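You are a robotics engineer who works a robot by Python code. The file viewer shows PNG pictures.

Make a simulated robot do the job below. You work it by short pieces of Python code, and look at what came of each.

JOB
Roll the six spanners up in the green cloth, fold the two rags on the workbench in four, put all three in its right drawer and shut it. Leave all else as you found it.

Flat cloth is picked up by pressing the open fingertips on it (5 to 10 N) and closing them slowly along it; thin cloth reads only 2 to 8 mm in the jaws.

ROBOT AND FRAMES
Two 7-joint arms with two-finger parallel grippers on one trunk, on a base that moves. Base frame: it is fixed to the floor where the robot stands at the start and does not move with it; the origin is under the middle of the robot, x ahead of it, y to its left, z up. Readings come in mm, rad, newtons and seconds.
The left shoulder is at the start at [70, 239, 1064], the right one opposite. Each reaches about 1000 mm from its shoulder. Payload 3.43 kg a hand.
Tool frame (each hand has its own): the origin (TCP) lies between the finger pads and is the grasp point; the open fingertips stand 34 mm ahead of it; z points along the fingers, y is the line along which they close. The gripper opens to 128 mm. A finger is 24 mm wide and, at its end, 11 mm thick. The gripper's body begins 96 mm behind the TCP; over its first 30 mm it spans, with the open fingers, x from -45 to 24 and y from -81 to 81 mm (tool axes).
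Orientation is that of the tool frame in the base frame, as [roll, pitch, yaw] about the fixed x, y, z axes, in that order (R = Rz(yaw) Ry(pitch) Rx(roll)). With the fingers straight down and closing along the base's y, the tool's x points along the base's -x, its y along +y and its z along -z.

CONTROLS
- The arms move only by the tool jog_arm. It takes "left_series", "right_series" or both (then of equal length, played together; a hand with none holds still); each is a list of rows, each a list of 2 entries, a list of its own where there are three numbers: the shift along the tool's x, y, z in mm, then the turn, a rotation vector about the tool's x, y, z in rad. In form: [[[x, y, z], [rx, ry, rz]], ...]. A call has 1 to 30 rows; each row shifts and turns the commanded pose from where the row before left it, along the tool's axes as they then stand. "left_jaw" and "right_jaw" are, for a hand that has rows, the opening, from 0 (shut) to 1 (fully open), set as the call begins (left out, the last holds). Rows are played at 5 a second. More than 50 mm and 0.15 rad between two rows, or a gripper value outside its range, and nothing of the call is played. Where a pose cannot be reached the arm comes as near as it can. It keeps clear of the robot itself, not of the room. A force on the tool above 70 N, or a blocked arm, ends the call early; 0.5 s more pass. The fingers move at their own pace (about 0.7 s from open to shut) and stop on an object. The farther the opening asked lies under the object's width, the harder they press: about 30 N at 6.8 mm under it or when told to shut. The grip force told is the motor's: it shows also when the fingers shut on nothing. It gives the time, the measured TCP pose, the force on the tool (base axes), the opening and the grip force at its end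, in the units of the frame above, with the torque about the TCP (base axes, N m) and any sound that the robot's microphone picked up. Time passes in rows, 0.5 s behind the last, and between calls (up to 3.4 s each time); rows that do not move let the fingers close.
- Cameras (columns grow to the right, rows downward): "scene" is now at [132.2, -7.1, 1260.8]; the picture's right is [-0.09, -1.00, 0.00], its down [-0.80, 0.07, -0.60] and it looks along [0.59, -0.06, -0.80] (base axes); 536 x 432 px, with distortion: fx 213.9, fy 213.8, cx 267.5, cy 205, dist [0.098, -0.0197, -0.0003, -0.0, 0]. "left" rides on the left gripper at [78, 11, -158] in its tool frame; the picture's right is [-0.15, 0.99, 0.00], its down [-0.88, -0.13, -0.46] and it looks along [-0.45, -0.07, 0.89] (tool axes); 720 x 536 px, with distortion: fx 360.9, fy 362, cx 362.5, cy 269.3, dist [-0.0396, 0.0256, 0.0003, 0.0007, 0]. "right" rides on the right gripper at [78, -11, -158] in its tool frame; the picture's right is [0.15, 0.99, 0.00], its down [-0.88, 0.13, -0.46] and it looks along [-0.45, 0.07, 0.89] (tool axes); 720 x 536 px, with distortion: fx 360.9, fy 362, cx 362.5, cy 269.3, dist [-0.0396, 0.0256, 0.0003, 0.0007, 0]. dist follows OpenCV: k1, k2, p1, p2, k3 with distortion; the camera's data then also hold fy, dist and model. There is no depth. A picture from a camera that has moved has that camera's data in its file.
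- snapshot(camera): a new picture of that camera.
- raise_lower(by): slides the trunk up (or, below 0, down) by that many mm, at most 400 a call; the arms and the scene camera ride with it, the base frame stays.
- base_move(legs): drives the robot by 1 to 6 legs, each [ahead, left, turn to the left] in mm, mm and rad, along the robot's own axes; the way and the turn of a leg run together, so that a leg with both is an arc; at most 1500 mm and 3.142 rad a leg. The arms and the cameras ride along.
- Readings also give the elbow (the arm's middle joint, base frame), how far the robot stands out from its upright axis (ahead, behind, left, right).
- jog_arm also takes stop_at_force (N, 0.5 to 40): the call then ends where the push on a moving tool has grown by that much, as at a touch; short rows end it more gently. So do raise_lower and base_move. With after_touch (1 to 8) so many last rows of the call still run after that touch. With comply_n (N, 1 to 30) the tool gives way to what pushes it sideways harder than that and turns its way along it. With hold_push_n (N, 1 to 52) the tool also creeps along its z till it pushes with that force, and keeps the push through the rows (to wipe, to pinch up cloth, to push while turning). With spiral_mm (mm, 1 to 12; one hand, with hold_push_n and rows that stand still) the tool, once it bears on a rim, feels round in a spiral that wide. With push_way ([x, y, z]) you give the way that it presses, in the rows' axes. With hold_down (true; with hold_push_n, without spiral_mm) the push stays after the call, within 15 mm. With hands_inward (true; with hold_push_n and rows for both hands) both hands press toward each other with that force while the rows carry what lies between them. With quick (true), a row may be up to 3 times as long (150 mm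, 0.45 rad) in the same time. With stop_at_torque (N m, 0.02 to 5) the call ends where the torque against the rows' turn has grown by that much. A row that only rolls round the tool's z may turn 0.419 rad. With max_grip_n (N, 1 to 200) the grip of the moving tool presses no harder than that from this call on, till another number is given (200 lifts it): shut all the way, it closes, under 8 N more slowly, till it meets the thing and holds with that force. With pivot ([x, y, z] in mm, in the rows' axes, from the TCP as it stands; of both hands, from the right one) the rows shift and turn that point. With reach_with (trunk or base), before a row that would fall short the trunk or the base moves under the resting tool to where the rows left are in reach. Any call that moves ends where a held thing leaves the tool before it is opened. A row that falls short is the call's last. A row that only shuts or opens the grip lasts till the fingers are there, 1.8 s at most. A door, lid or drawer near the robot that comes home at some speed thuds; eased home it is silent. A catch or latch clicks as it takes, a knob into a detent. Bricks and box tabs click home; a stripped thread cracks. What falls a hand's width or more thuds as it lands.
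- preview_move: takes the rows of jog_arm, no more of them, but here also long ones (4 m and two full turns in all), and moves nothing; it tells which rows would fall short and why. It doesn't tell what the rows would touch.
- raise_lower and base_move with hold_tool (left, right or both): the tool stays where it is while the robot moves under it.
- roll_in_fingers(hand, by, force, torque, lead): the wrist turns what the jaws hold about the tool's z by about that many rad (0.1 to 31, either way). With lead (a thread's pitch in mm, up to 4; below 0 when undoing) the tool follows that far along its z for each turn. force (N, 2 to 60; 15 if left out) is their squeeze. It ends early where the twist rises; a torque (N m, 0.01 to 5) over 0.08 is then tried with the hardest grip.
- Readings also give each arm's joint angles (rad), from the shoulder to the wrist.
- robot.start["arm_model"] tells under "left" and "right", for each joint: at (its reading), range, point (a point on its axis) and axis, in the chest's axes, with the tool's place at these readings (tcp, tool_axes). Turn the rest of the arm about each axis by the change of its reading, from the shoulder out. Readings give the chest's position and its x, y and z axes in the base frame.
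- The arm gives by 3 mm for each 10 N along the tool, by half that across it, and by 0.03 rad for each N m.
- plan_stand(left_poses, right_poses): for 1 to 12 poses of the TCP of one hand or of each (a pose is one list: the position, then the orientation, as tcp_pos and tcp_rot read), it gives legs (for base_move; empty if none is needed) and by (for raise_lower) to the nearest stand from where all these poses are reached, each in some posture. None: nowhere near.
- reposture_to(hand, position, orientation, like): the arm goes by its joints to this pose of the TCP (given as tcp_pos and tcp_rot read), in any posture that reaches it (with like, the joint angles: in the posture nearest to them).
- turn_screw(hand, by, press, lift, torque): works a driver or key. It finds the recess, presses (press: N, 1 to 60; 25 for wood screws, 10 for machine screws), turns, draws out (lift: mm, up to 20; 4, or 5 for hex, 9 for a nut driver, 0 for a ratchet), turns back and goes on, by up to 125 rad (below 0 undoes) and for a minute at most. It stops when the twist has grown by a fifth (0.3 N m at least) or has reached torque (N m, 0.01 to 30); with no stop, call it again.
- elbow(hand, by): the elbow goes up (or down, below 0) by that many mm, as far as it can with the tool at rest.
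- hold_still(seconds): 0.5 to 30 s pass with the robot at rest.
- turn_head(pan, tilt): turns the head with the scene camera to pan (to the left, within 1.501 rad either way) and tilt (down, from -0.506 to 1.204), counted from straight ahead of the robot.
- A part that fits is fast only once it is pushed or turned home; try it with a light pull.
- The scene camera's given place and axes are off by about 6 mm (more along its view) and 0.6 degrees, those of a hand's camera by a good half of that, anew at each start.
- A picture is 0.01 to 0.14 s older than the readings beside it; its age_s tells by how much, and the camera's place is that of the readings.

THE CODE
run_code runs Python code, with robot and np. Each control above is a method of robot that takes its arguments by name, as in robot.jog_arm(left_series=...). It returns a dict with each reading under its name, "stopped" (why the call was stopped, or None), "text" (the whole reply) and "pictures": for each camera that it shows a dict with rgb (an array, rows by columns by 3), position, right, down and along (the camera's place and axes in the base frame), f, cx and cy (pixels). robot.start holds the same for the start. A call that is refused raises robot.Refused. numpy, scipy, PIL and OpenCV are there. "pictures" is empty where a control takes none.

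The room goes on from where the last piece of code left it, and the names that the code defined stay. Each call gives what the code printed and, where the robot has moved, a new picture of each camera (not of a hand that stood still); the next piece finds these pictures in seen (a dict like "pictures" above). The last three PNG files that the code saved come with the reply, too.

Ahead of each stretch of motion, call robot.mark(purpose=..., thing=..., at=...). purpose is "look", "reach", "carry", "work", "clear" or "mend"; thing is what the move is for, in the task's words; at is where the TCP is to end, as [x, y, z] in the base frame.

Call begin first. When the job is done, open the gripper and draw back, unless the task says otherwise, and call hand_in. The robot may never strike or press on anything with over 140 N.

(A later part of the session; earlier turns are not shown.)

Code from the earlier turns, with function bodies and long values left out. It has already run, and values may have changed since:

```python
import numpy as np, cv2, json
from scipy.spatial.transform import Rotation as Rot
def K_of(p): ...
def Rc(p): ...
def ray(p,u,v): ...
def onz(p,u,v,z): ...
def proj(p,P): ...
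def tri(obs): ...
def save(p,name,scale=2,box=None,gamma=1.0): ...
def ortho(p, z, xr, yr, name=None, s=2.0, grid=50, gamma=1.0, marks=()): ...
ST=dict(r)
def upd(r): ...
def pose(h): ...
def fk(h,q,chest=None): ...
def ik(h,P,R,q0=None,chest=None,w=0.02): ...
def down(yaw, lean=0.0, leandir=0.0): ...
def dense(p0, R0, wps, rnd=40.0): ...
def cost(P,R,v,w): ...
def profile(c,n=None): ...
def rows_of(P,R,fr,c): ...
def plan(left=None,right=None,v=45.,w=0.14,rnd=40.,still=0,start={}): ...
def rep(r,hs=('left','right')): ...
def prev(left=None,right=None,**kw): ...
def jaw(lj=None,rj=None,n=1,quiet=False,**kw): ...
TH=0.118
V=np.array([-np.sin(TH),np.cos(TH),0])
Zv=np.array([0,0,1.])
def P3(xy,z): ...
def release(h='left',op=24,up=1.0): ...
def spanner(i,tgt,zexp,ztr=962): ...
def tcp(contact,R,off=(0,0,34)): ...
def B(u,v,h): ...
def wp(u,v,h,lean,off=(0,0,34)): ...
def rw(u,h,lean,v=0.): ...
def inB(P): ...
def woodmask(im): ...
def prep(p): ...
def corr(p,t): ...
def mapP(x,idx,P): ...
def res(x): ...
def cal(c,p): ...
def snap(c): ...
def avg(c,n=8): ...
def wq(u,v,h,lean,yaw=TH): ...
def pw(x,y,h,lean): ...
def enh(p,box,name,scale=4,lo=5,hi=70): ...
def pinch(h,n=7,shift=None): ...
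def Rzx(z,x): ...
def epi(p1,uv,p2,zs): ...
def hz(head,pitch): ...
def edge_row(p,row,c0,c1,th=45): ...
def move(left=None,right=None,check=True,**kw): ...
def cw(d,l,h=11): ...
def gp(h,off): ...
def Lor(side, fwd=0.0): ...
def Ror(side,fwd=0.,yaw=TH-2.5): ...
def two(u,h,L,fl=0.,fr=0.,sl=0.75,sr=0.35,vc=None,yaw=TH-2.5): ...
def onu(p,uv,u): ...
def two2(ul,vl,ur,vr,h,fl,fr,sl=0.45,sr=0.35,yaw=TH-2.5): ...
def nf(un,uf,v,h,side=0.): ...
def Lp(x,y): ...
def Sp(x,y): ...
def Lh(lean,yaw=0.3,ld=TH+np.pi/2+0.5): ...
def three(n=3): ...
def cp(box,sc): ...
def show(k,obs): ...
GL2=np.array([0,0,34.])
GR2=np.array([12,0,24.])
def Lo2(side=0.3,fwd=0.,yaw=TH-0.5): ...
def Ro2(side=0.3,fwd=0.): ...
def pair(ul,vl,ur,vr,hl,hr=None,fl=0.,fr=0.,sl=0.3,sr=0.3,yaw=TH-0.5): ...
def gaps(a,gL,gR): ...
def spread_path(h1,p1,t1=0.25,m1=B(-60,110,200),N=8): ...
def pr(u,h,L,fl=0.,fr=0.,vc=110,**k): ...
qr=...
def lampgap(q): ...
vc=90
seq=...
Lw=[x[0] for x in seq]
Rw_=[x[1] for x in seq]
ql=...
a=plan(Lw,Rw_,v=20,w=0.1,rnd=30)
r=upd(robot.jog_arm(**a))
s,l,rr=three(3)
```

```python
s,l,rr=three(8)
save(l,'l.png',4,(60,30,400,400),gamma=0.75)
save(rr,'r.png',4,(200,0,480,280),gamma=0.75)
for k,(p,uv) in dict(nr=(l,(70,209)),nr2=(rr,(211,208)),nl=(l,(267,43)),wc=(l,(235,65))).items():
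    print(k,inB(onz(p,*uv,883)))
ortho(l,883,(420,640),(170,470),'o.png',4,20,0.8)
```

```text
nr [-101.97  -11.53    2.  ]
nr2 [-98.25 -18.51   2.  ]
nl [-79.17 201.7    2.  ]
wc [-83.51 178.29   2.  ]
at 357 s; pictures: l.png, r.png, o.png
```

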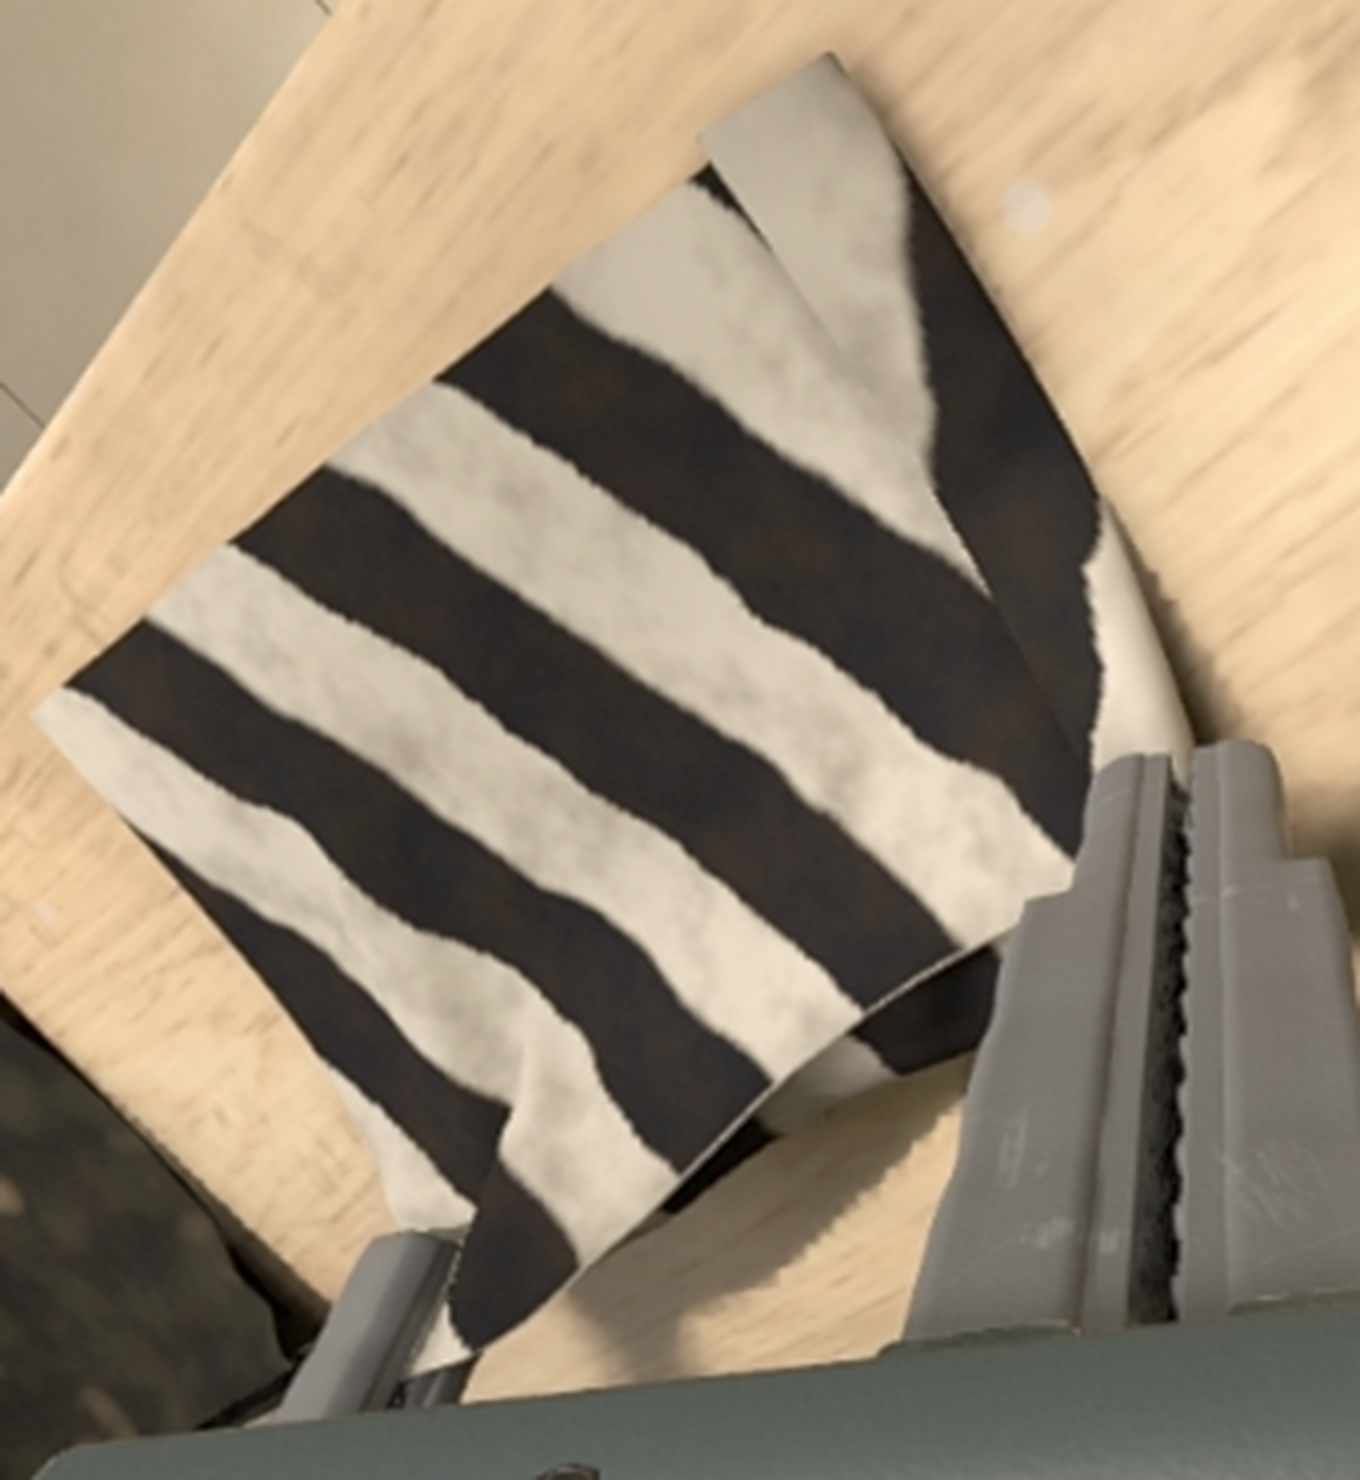

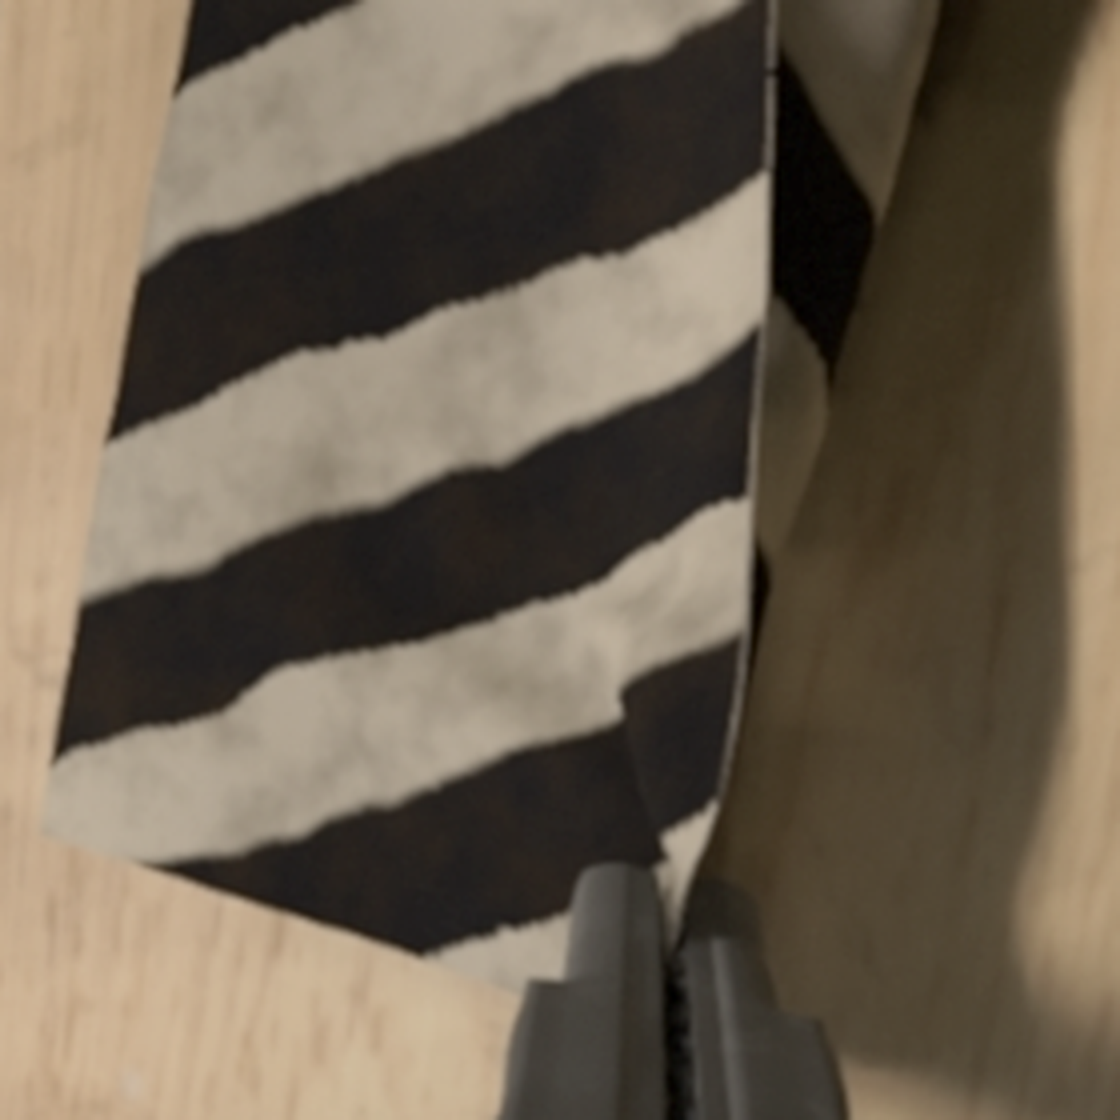

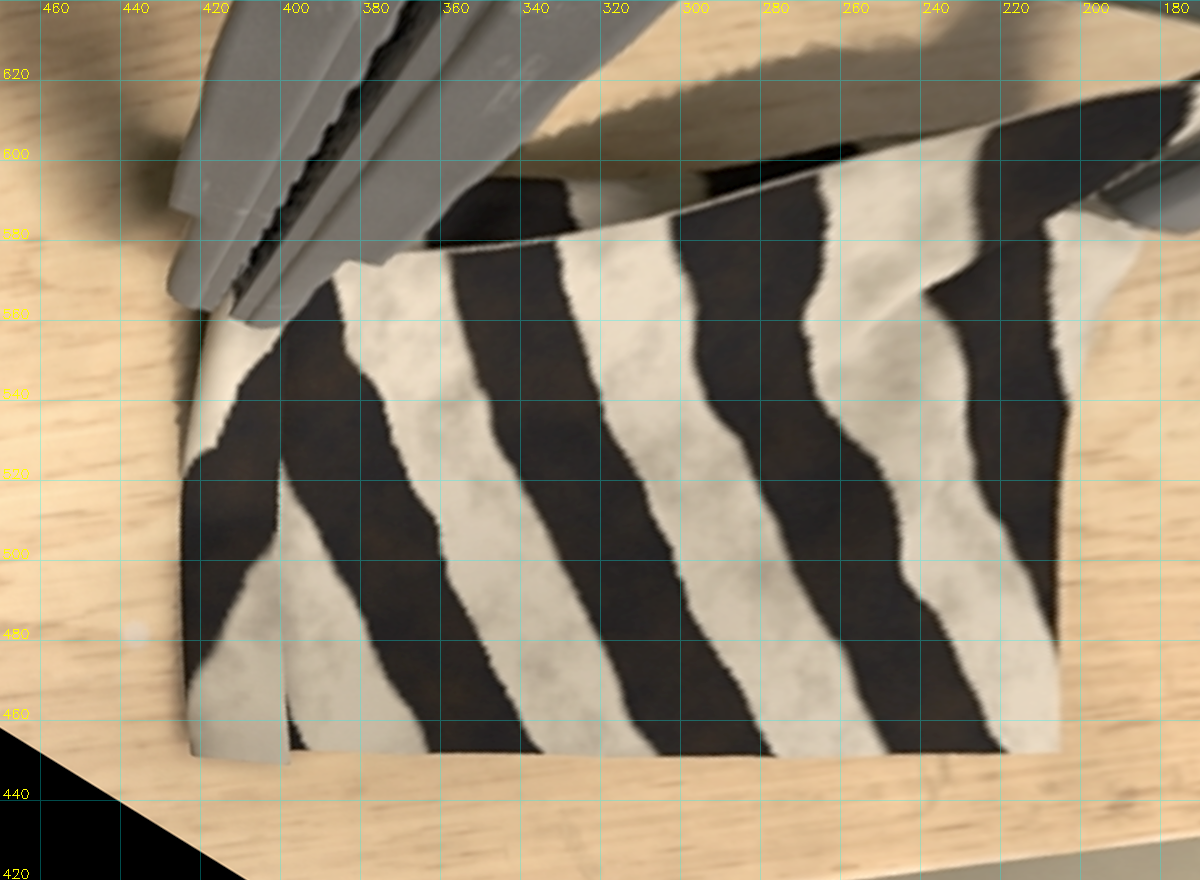

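```python
vc=90
seq=[pr(-20,110,196,0.05,0.2,vc=vc,sl=0.2,sr=0.22,yaw=TH-0.8),pr(-90,152,195,0,0.05,vc=vc,sl=0.22,sr=0.17,yaw=TH-1.25),pr(-140,155,195,0,0,vc=vc,sl=0.22,sr=0.15,yaw=TH-1.5)]
Lw=[x[0] for x in seq];Rw_=[x[1] for x in seq]
a=plan(Lw,Rw_,v=22,w=0.1,rnd=30);print(len(a['left_series']),robot.preview_move(**a)['text'][:200],gaps(a,GL2,GR2))
robot.mark(purpose='mend',thing='striped rag: open its turned-over edge',at=Lw[-1][0].round().tolist())
r=upd(robot.jog_arm(**a));rep(r);print(r['left_elbow'],r['right_elbow'],lampgap(r['left_joint angles']))
upd(robot.hold_still(seconds=1.0))
s,l,rr=three(2)
save(s,'s.png',8,(235,160,345,250),gamma=0.8)
```

```text
14 every row is in reach [197. 197. 197. 197. 197. 196. 196. 196. 195. 195. 195. 195. 195. 195.]
t=360.9 stopped=None
 left pos [393.3, 406.8, 1069.6] rot [-3.122, 0.218, 1.77] F [0.8, -0.4, -0.2] open 2.2 grip 6.3 q [1.58, 0.7, -1.46, 2.32, 1.64, -1.43, 0.14]
 right pos [418.5, 191.5, 1059.1] rot [-3.131, -0.154, 1.688] F [1.2, 0.7, 0.1] open 1.8 grip 30.2 q [1.92, 0.66, -1.91, 2.31, -1.43, 1.14, 0.0] left joints allow a turn about the tool's z of: [3.142, -2.793] right joints allow a turn about the tool's z of: [3.142, -2.967]
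[330.0, 790.0, 1272.0] [428.0, -172.0, 1381.0] 154
at 362 s; pictures: scene, right, left, s.png
```

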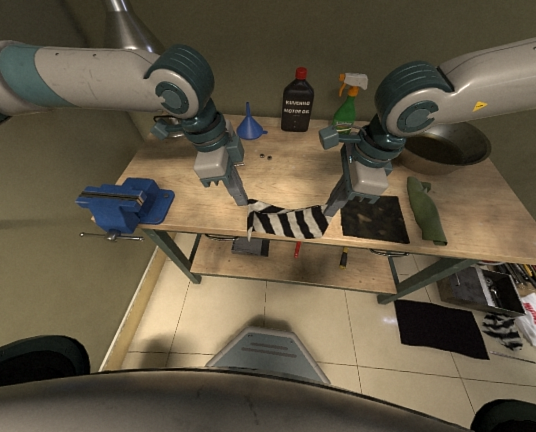

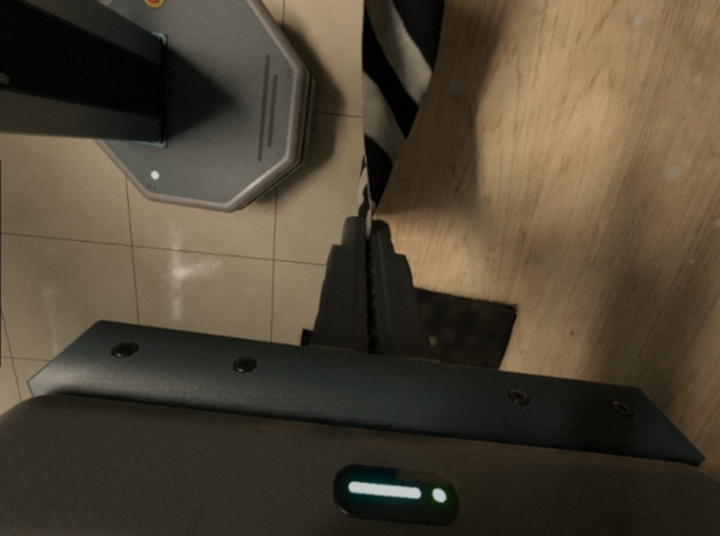

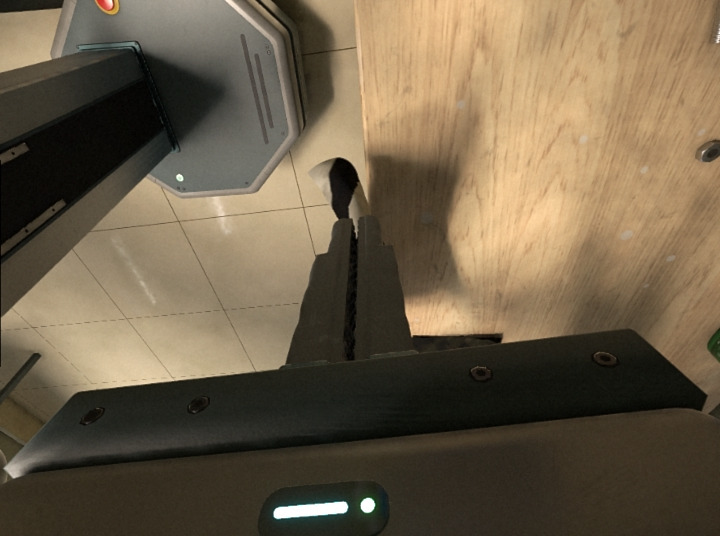

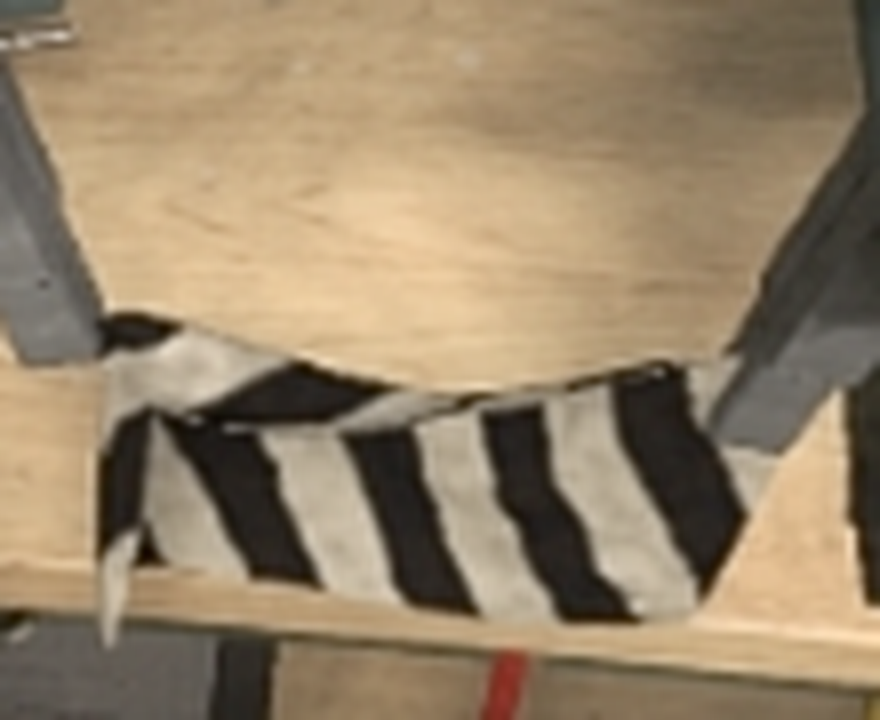

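```python
s,l,rr=three(10)
enh(l,(290,140,410,260),'l.png',9,10,220)
enh(s,(235,185,295,250),'s.png',16,10,220)
enh(rr,(330,0,470,240),'r.png',4,0,150)
```

```text
at 364 s; pictures: l.png, s.png, r.png
```

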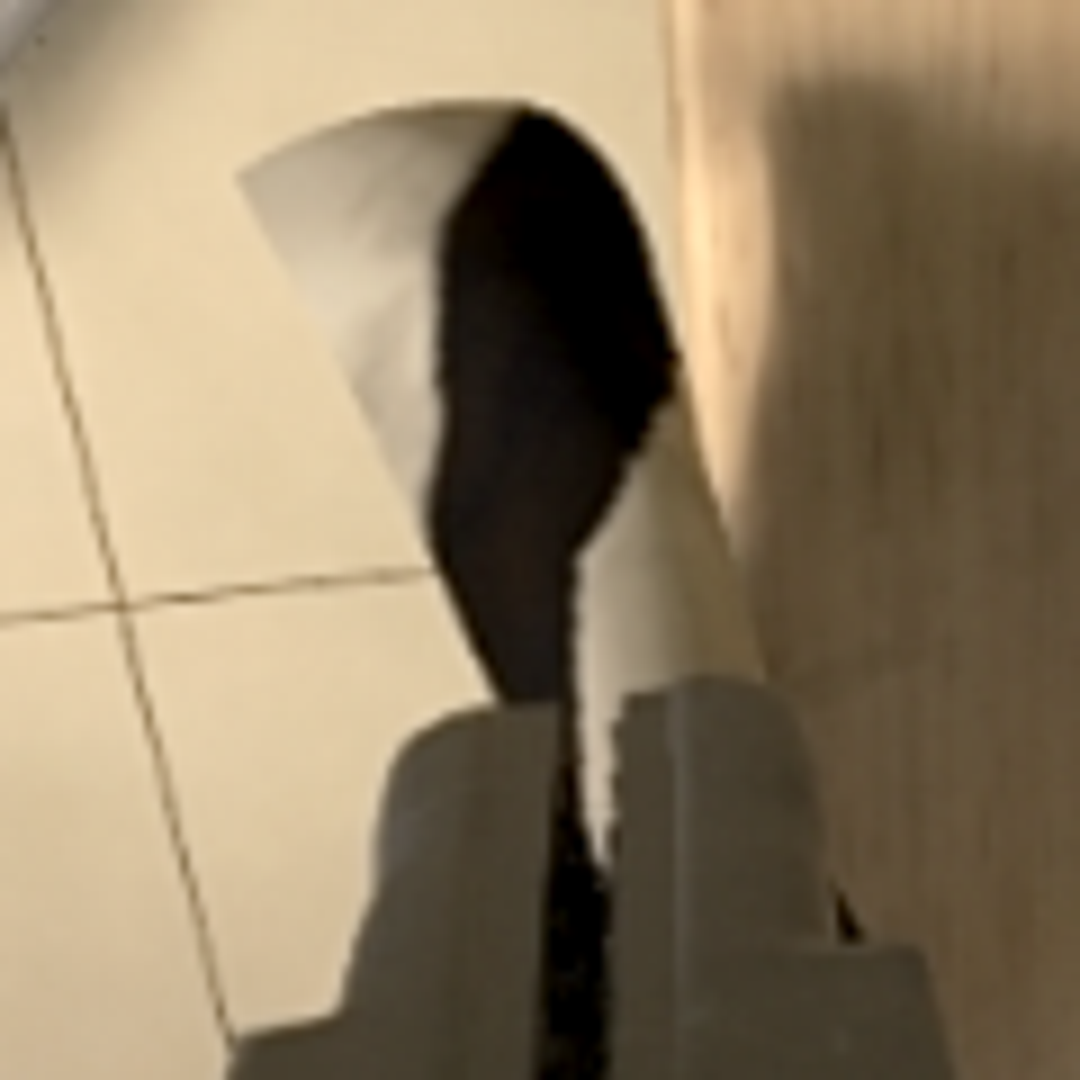

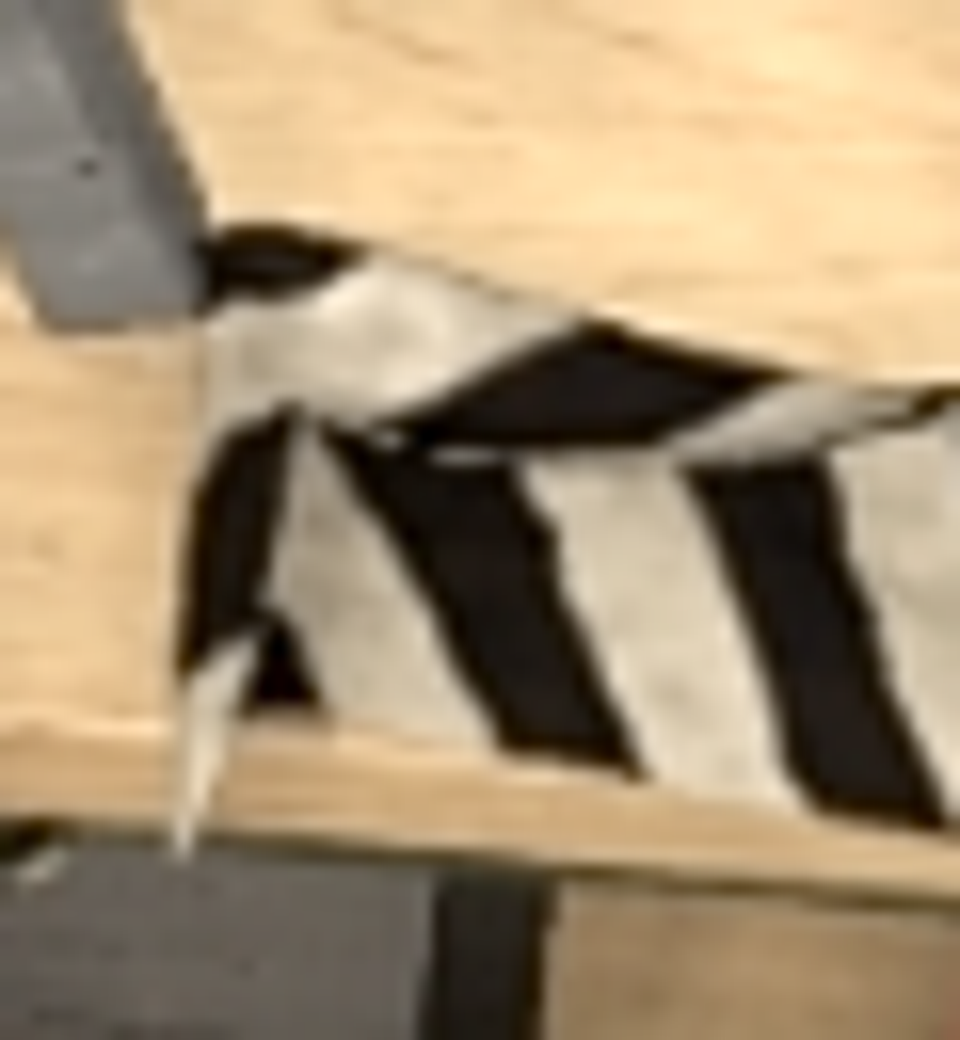

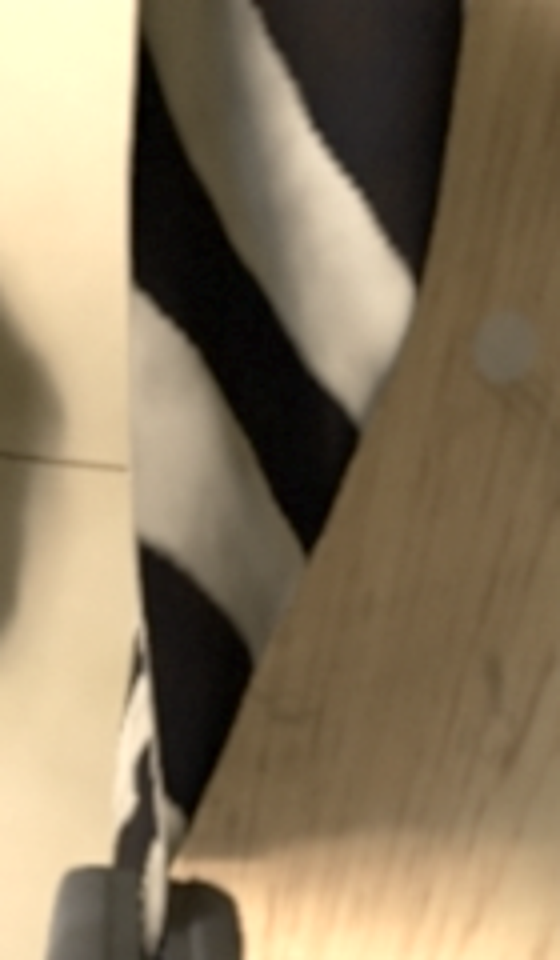

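```python
def Lo3(side,fwd=0.,head=TH-np.pi/2):
    hv=np.array([np.cos(head),np.sin(head),0])
    return Rot.from_rotvec(V*fwd)*Rzx(hv*np.sin(side)-Zv*np.cos(side),-hv*np.cos(side)-Zv*np.sin(side))
PL,RL=pose('left');PR,RR=pose('right')
gl=PL+RL.apply(GL2);gr=PR+RR.apply(GR2);print(inB(gl),inB(gr))
grf=B(0,0,400)
Lw=[];Rw_=[]
for t in np.linspace(0.2,1,5):
    g=gr+(grf-gr)*t+[0,0,15*np.sin(np.pi*t)];an=1.15*t
    d=V*np.cos(an)-Zv*np.sin(an)
    a=Lo3(0.22+0.7*t,0,TH-1.5+0.1*t);b=Ro2(0.15-0.05*t)
    Lw.append((tcp(g+d*(195-10*t),a,GL2),a));Rw_.append((tcp(g,b,GR2),b))
a_=Lo3(1.35,0,TH-1.3);Lback=[(tcp(B(-15,135,185),a_,GL2),a_)]
ql=qr=None
for (p1,a),(p2,b) in zip(Lw+Lback,Rw_+Rw_[-1:]):
    ql,e1,_=ik('left',p1,a,ql);qr,e2,_=ik('right',p2,b,qr);print(p1.round(),p2.round(),ql,qr,round(e1),round(e2),lampgap(ql),fk('left',ql)[2][3].round(),fk('left',ql)[2][5].round())
prev(Lw+Lback,Rw_+Rw_[-1:],rnd=10)
a=plan(Lw,Rw_,v=28,w=0.1,rnd=20);print(len(a['left_series']),gaps(a,GL2,GR2))
```

```text
[-138.76  186.25  155.81] [-139.29   -7.69  156.43]
[ 419.  410. 1083.] [ 446.  197. 1117.] [ 1.54  0.77 -1.41  2.27  1.63 -1.33  0.02] [ 2.    0.65 -1.84  2.19 -1.28  1.23 -0.11] 0 0 151 [ 308.  813. 1260.] [ 402.  491. 1304.]
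[ 448.  402. 1094.] [ 473.  202. 1171.] [ 1.49  0.8  -1.36  2.2   1.64 -1.23 -0.06] [ 2.05  0.62 -1.79  2.05 -1.16  1.33 -0.22] 0 0 138 [ 297.  822. 1248.] [ 422.  513. 1301.]
[ 477.  386. 1105.] [ 501.  207. 1220.] [ 1.44  0.8  -1.32  2.14  1.65 -1.12 -0.11] [ 2.1   0.59 -1.75  1.91 -1.09  1.43 -0.31] 0 0 122 [ 297.  822. 1233.] [ 442.  522. 1294.]
[ 507.  362. 1116.] [ 528.  212. 1264.] [ 1.39  0.77 -1.28  2.08  1.65 -1.   -0.15] [ 2.13  0.54 -1.73  1.75 -1.04  1.52 -0.39] 0 0 108 [ 304.  813. 1217.] [ 463.  522. 1284.]
[ 537.  332. 1133.] [ 556.  217. 1304.] [ 1.35  0.72 -1.25  2.01  1.64 -0.89 -0.18] [ 2.15  0.48 -1.72  1.58 -1.01  1.61 -0.48] 0 0 97 [ 317.  797. 1201.] [ 484.  512. 1276.]
[ 510.  394. 1073.] [ 556.  217. 1304.] [ 0.83  0.93 -1.01  2.09  1.83 -0.46 -0.67] [ 2.15  0.48 -1.72  1.58 -1.01  1.61 -0.48] 0 0 118 [ 191.  850. 1090.] [ 423.  607. 1125.]
every row is in reach
12 [193. 192. 190. 187. 185. 182. 180. 178. 178. 180. 183. 185.]
at 364 s; pictures: scene
```

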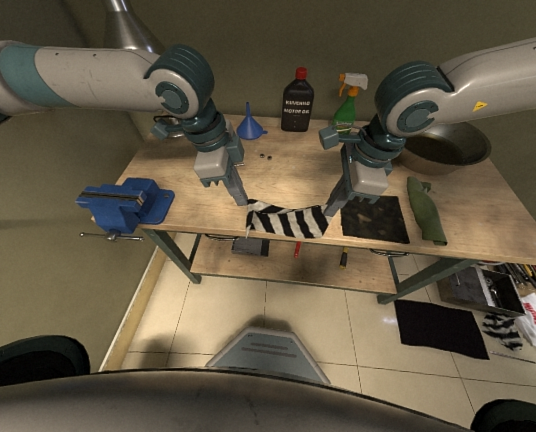

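```python
grf=B(15,-30,435)
Lw=[];Rw_=[]
for t in np.linspace(0.2,1,5):
    g=gr+(grf-gr)*t+[0,0,15*np.sin(np.pi*t)];an=1.2*t
    d=V*np.cos(an)-Zv*np.sin(an)
    a=Lo3(0.22+0.75*t,0,TH-1.5+0.1*t);b=Ro2(0.15-0.03*t)
    Lw.append((tcp(g+d*(195-8*t),a,GL2),a));Rw_.append((tcp(g,b,GR2),b))
a_=Lo3(1.33,0,TH-1.35);Lback=[(tcp(B(-5,105,228),a_,GL2),a_)]
prev(Lw+Lback,Rw_+Rw_[-1:],rnd=10)
robot.mark(purpose='mend',thing='striped rag: take its left corner anew',at=Lback[0][0].round().tolist())
r=move(Lw,Rw_,v=28,w=0.1,rnd=20)
r=jaw(lj=30,n=1,quiet=True)
r=move(Lback,v=18,w=0.09);print(r['left_elbow'])
upd(robot.hold_still(seconds=4))
s,l,rr=three(2)
save(s,'s.png',6,(270,0,420,170),gamma=0.8)
save(l,'l.png',2,None,gamma=0.8)
```

```text
every row is in reach
t=366.9 stopped=None
 left pos [555.8, 296.9, 1161.5] rot [-3.135, 0.97, 1.866] F [0.2, -0.2, 0.0] open 2.2 grip 6.4 q [1.38, 0.64, -1.23, 1.96, 1.62, -0.87, -0.13]
 right pos [573.9, 188.7, 1338.7] rot [-3.14, -0.119, 1.688] F [0.7, 0.5, -0.8] open 1.8 grip 29.6 q [2.2, 0.51, -1.72, 1.5, -0.97, 1.67, -0.57] left joints allow a turn about the tool's z of: [2.793, -3.142] right joints allow a turn about the tool's z of: [4.014, -2.443]
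t=369.6 stopped=None
 left pos [525.7, 366.0, 1116.3] rot [3.108, 1.332, 1.875] F [0.5, 1.0, -0.2] open 30.1 grip 0.1 q [0.98, 0.87, -1.06, 2.08, 1.8, -0.52, -0.55] left joints allow a turn about the tool's z of: [2.443, -4.363]
[232.0, 837.0, 1115.0]
at 374 s; pictures: scene, right, left, s.png, l.png
```

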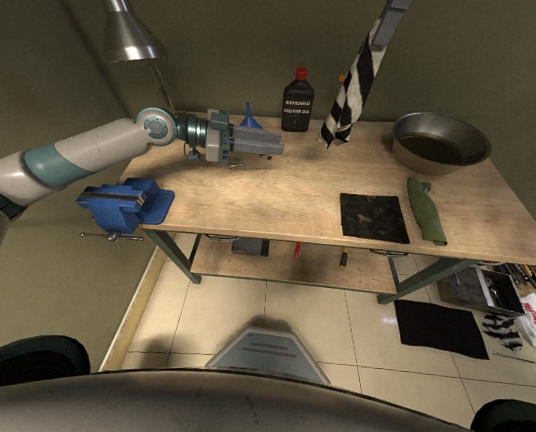

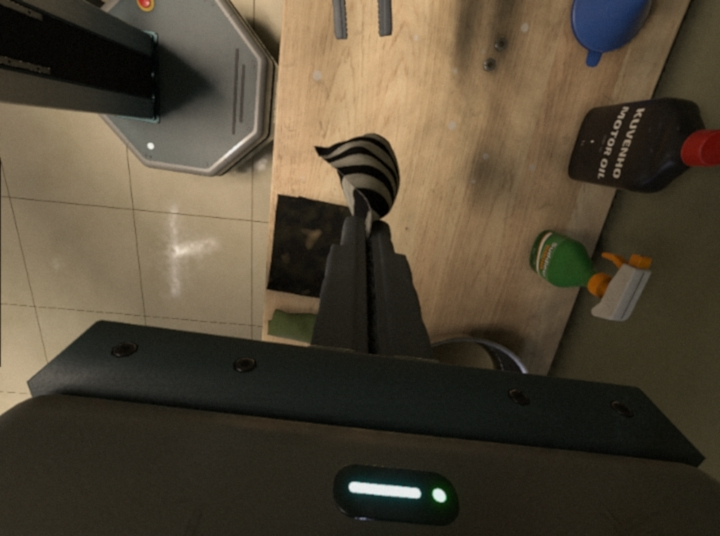

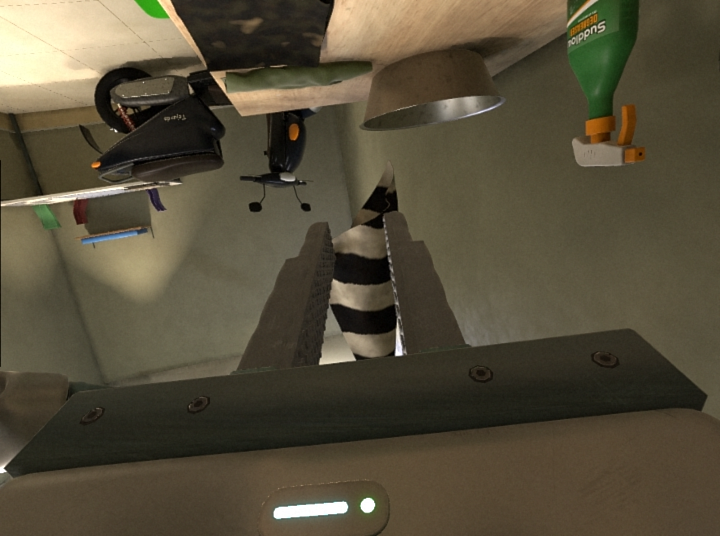

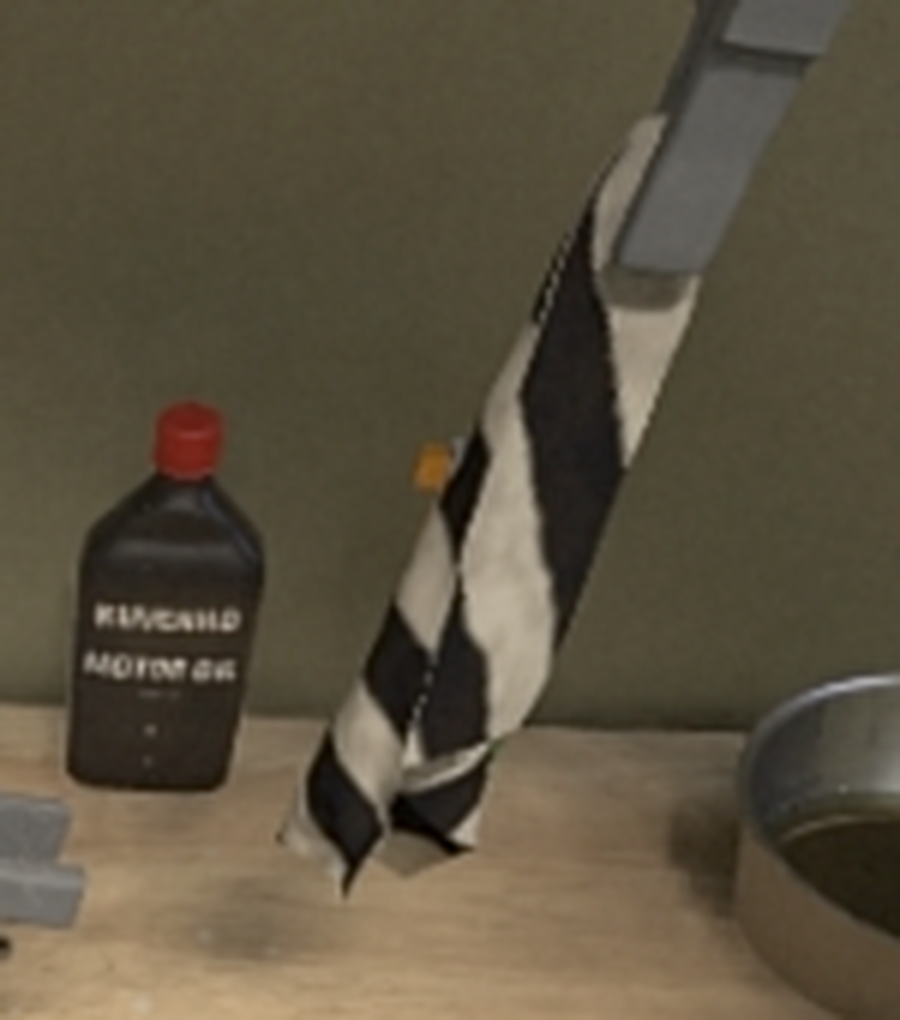

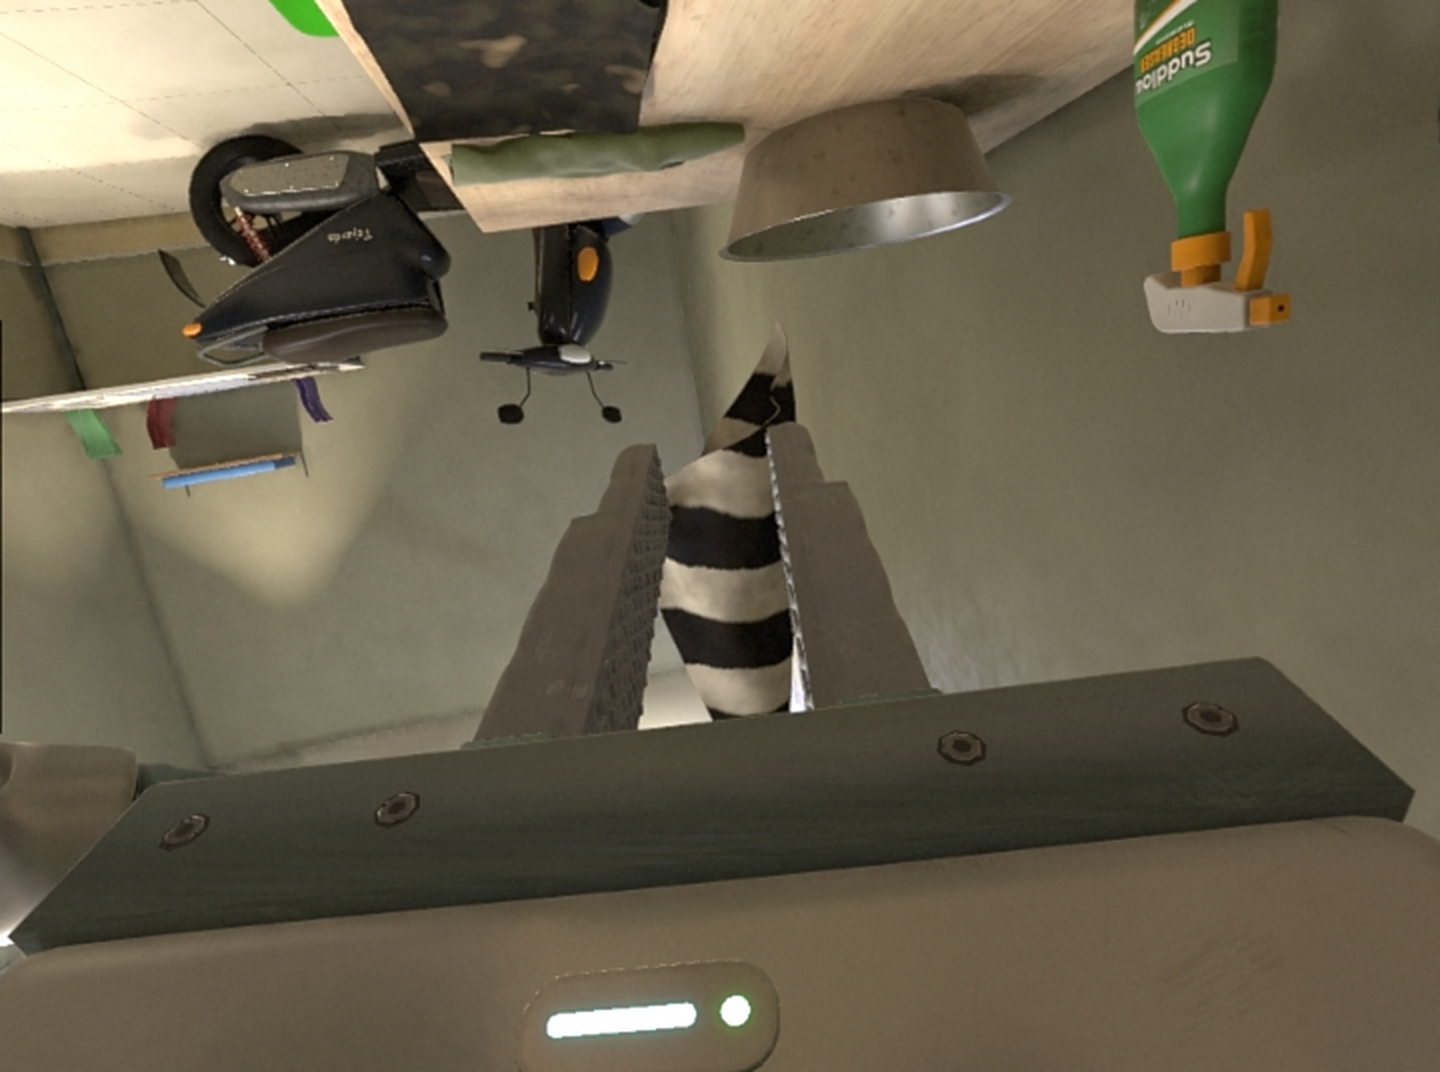

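```python
s,l,rr=three(4)
enh(s,(310,100,365,160),'s.png',16,10,220)
enh(rr,(300,120,410,240),'r.png',8,5,170)
enh(l,(310,150,420,370),'l.png',5,5,200)
```

```text
at 374 s; pictures: s.png, r.png, l.png
```

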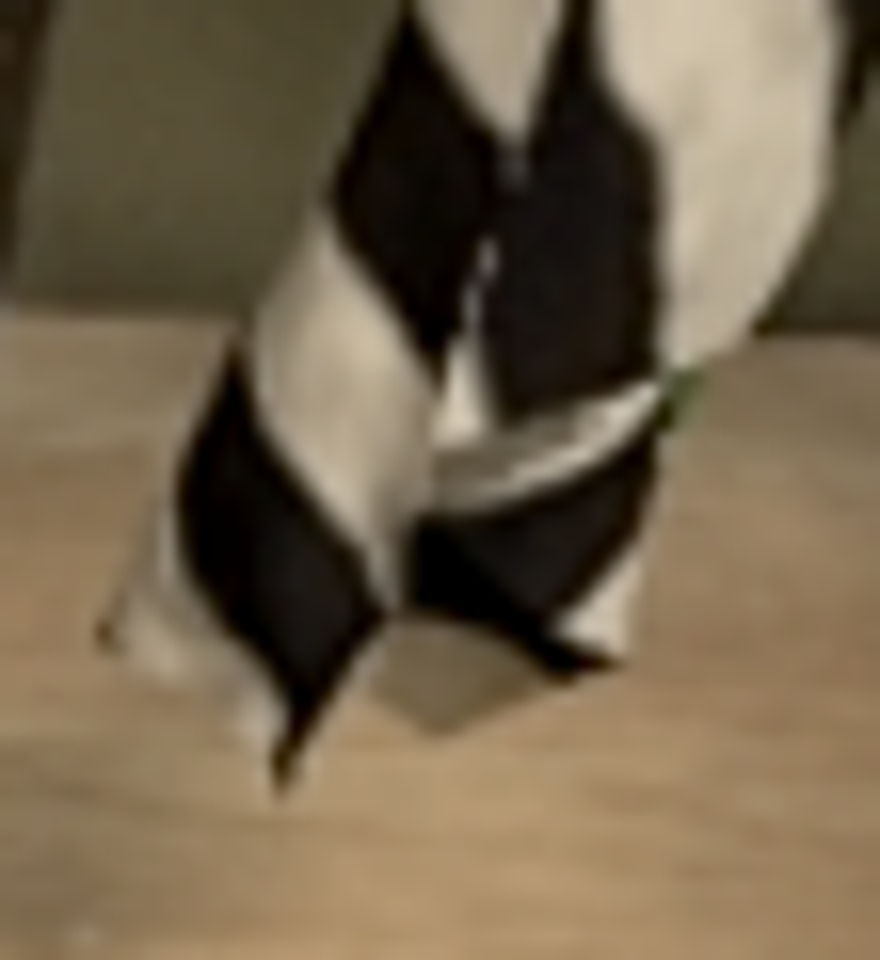

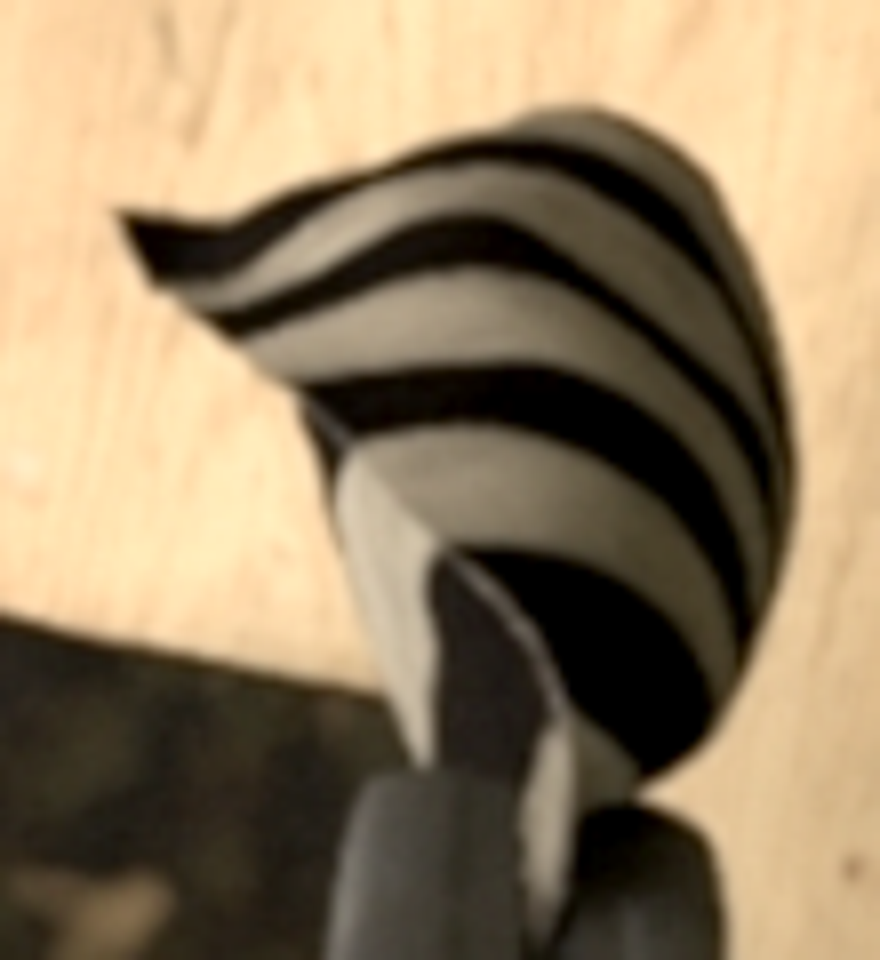

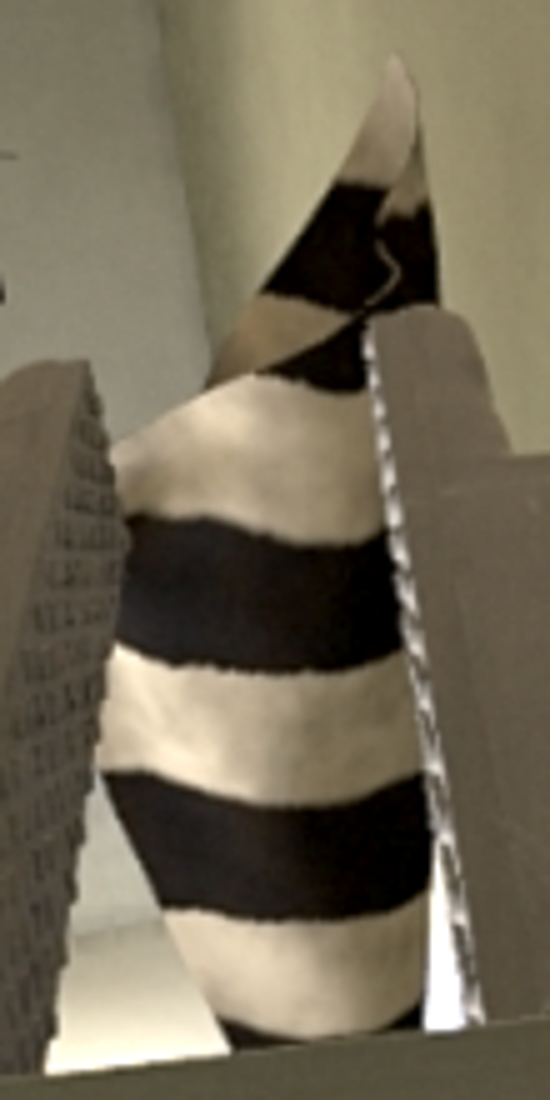

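```python
fs=cp((310,100),16);fr=cp((300,120),8);fl=cp((310,150),5)
PR,RR=pose('right');G=PR+RR.apply([0,0,34]);print(G)
Xc=show('corner',[(s,*fs(280,808)),(rr,*fr(112,208))])
X1=show('e1 b/w',[(s,*fs(385,615)),(rr,*fr(160,283))])
X2=show('e1 w/b',[(s,*fs(440,395)),(rr,*fr(207,315))])
X3=show('e2 w/b',[(s,*fs(105,640)),(l,*fl(252,374))])
print(proj(l,Xc),proj(rr,X3))
d=Xc-X3;print('flap',np.arctan2(d[1],d[0]),np.linalg.norm(d))
```

```text
[ 573.48  193.34 1304.94]
corner [ 516.5   226.95 1123.47] [1.4 1.4] len 193 rad 66 az 2.61
e1 b/w [ 526.58  220.64 1149.51] [0.5 0.5] len 165 rad 54 az 2.61
e1 w/b [ 534.72  221.04 1177.38] [0.9 0.9] len 136 rad 48 az 2.52
e2 w/b [ 563.1   255.23 1110.96] [1.4 1.4] len 204 rad 63 az 1.74
[[302.5  247.44]] [[365.69 128.85]]
flap -2.596130259752768 55.9302754696734
at 374 s; pictures: none, as the robot has not moved
```

```python
Gn=np.array([535,208,1305.])
Rn=Rot.from_euler('z',-1.5)*Ro2(0.12)
Rn=down(TH-np.pi/2-1.5,0.12,TH-np.pi/2-0.6)
print((Rn*(Rot.from_euler('z',-1.5)*RR).inv()).magnitude())
robot.mark(purpose='mend',thing='striped rag: turn its corner to the left hand',at=tcp(Gn,Rn).round().tolist())
r=move(right=[(tcp(Gn,Rn),Rn)],v=15,w=0.09)
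upd(robot.hold_still(seconds=5))
s,l,rr=three(3)
enh(s,(280,80,380,180),'s.png',9,10,220)
enh(rr,(260,120,460,300),'r.png',5,5,170)
enh(l,(280,120,440,370),'l.png',4,5,200)
```

```text
0.10309800845403871
t=377.8 stopped=None
 right pos [533.2, 204.4, 1338.9] rot [-3.053, -0.079, 0.19] F [1.2, 0.2, 0.1] open 1.8 grip 30.1 q [2.44, 0.48, -1.99, 1.67, -0.84, 1.44, 0.94] right joints allow a turn about the tool's z of: [2.443, -4.189]
at 383 s; pictures: scene, right, s.png, r.png, l.png
```

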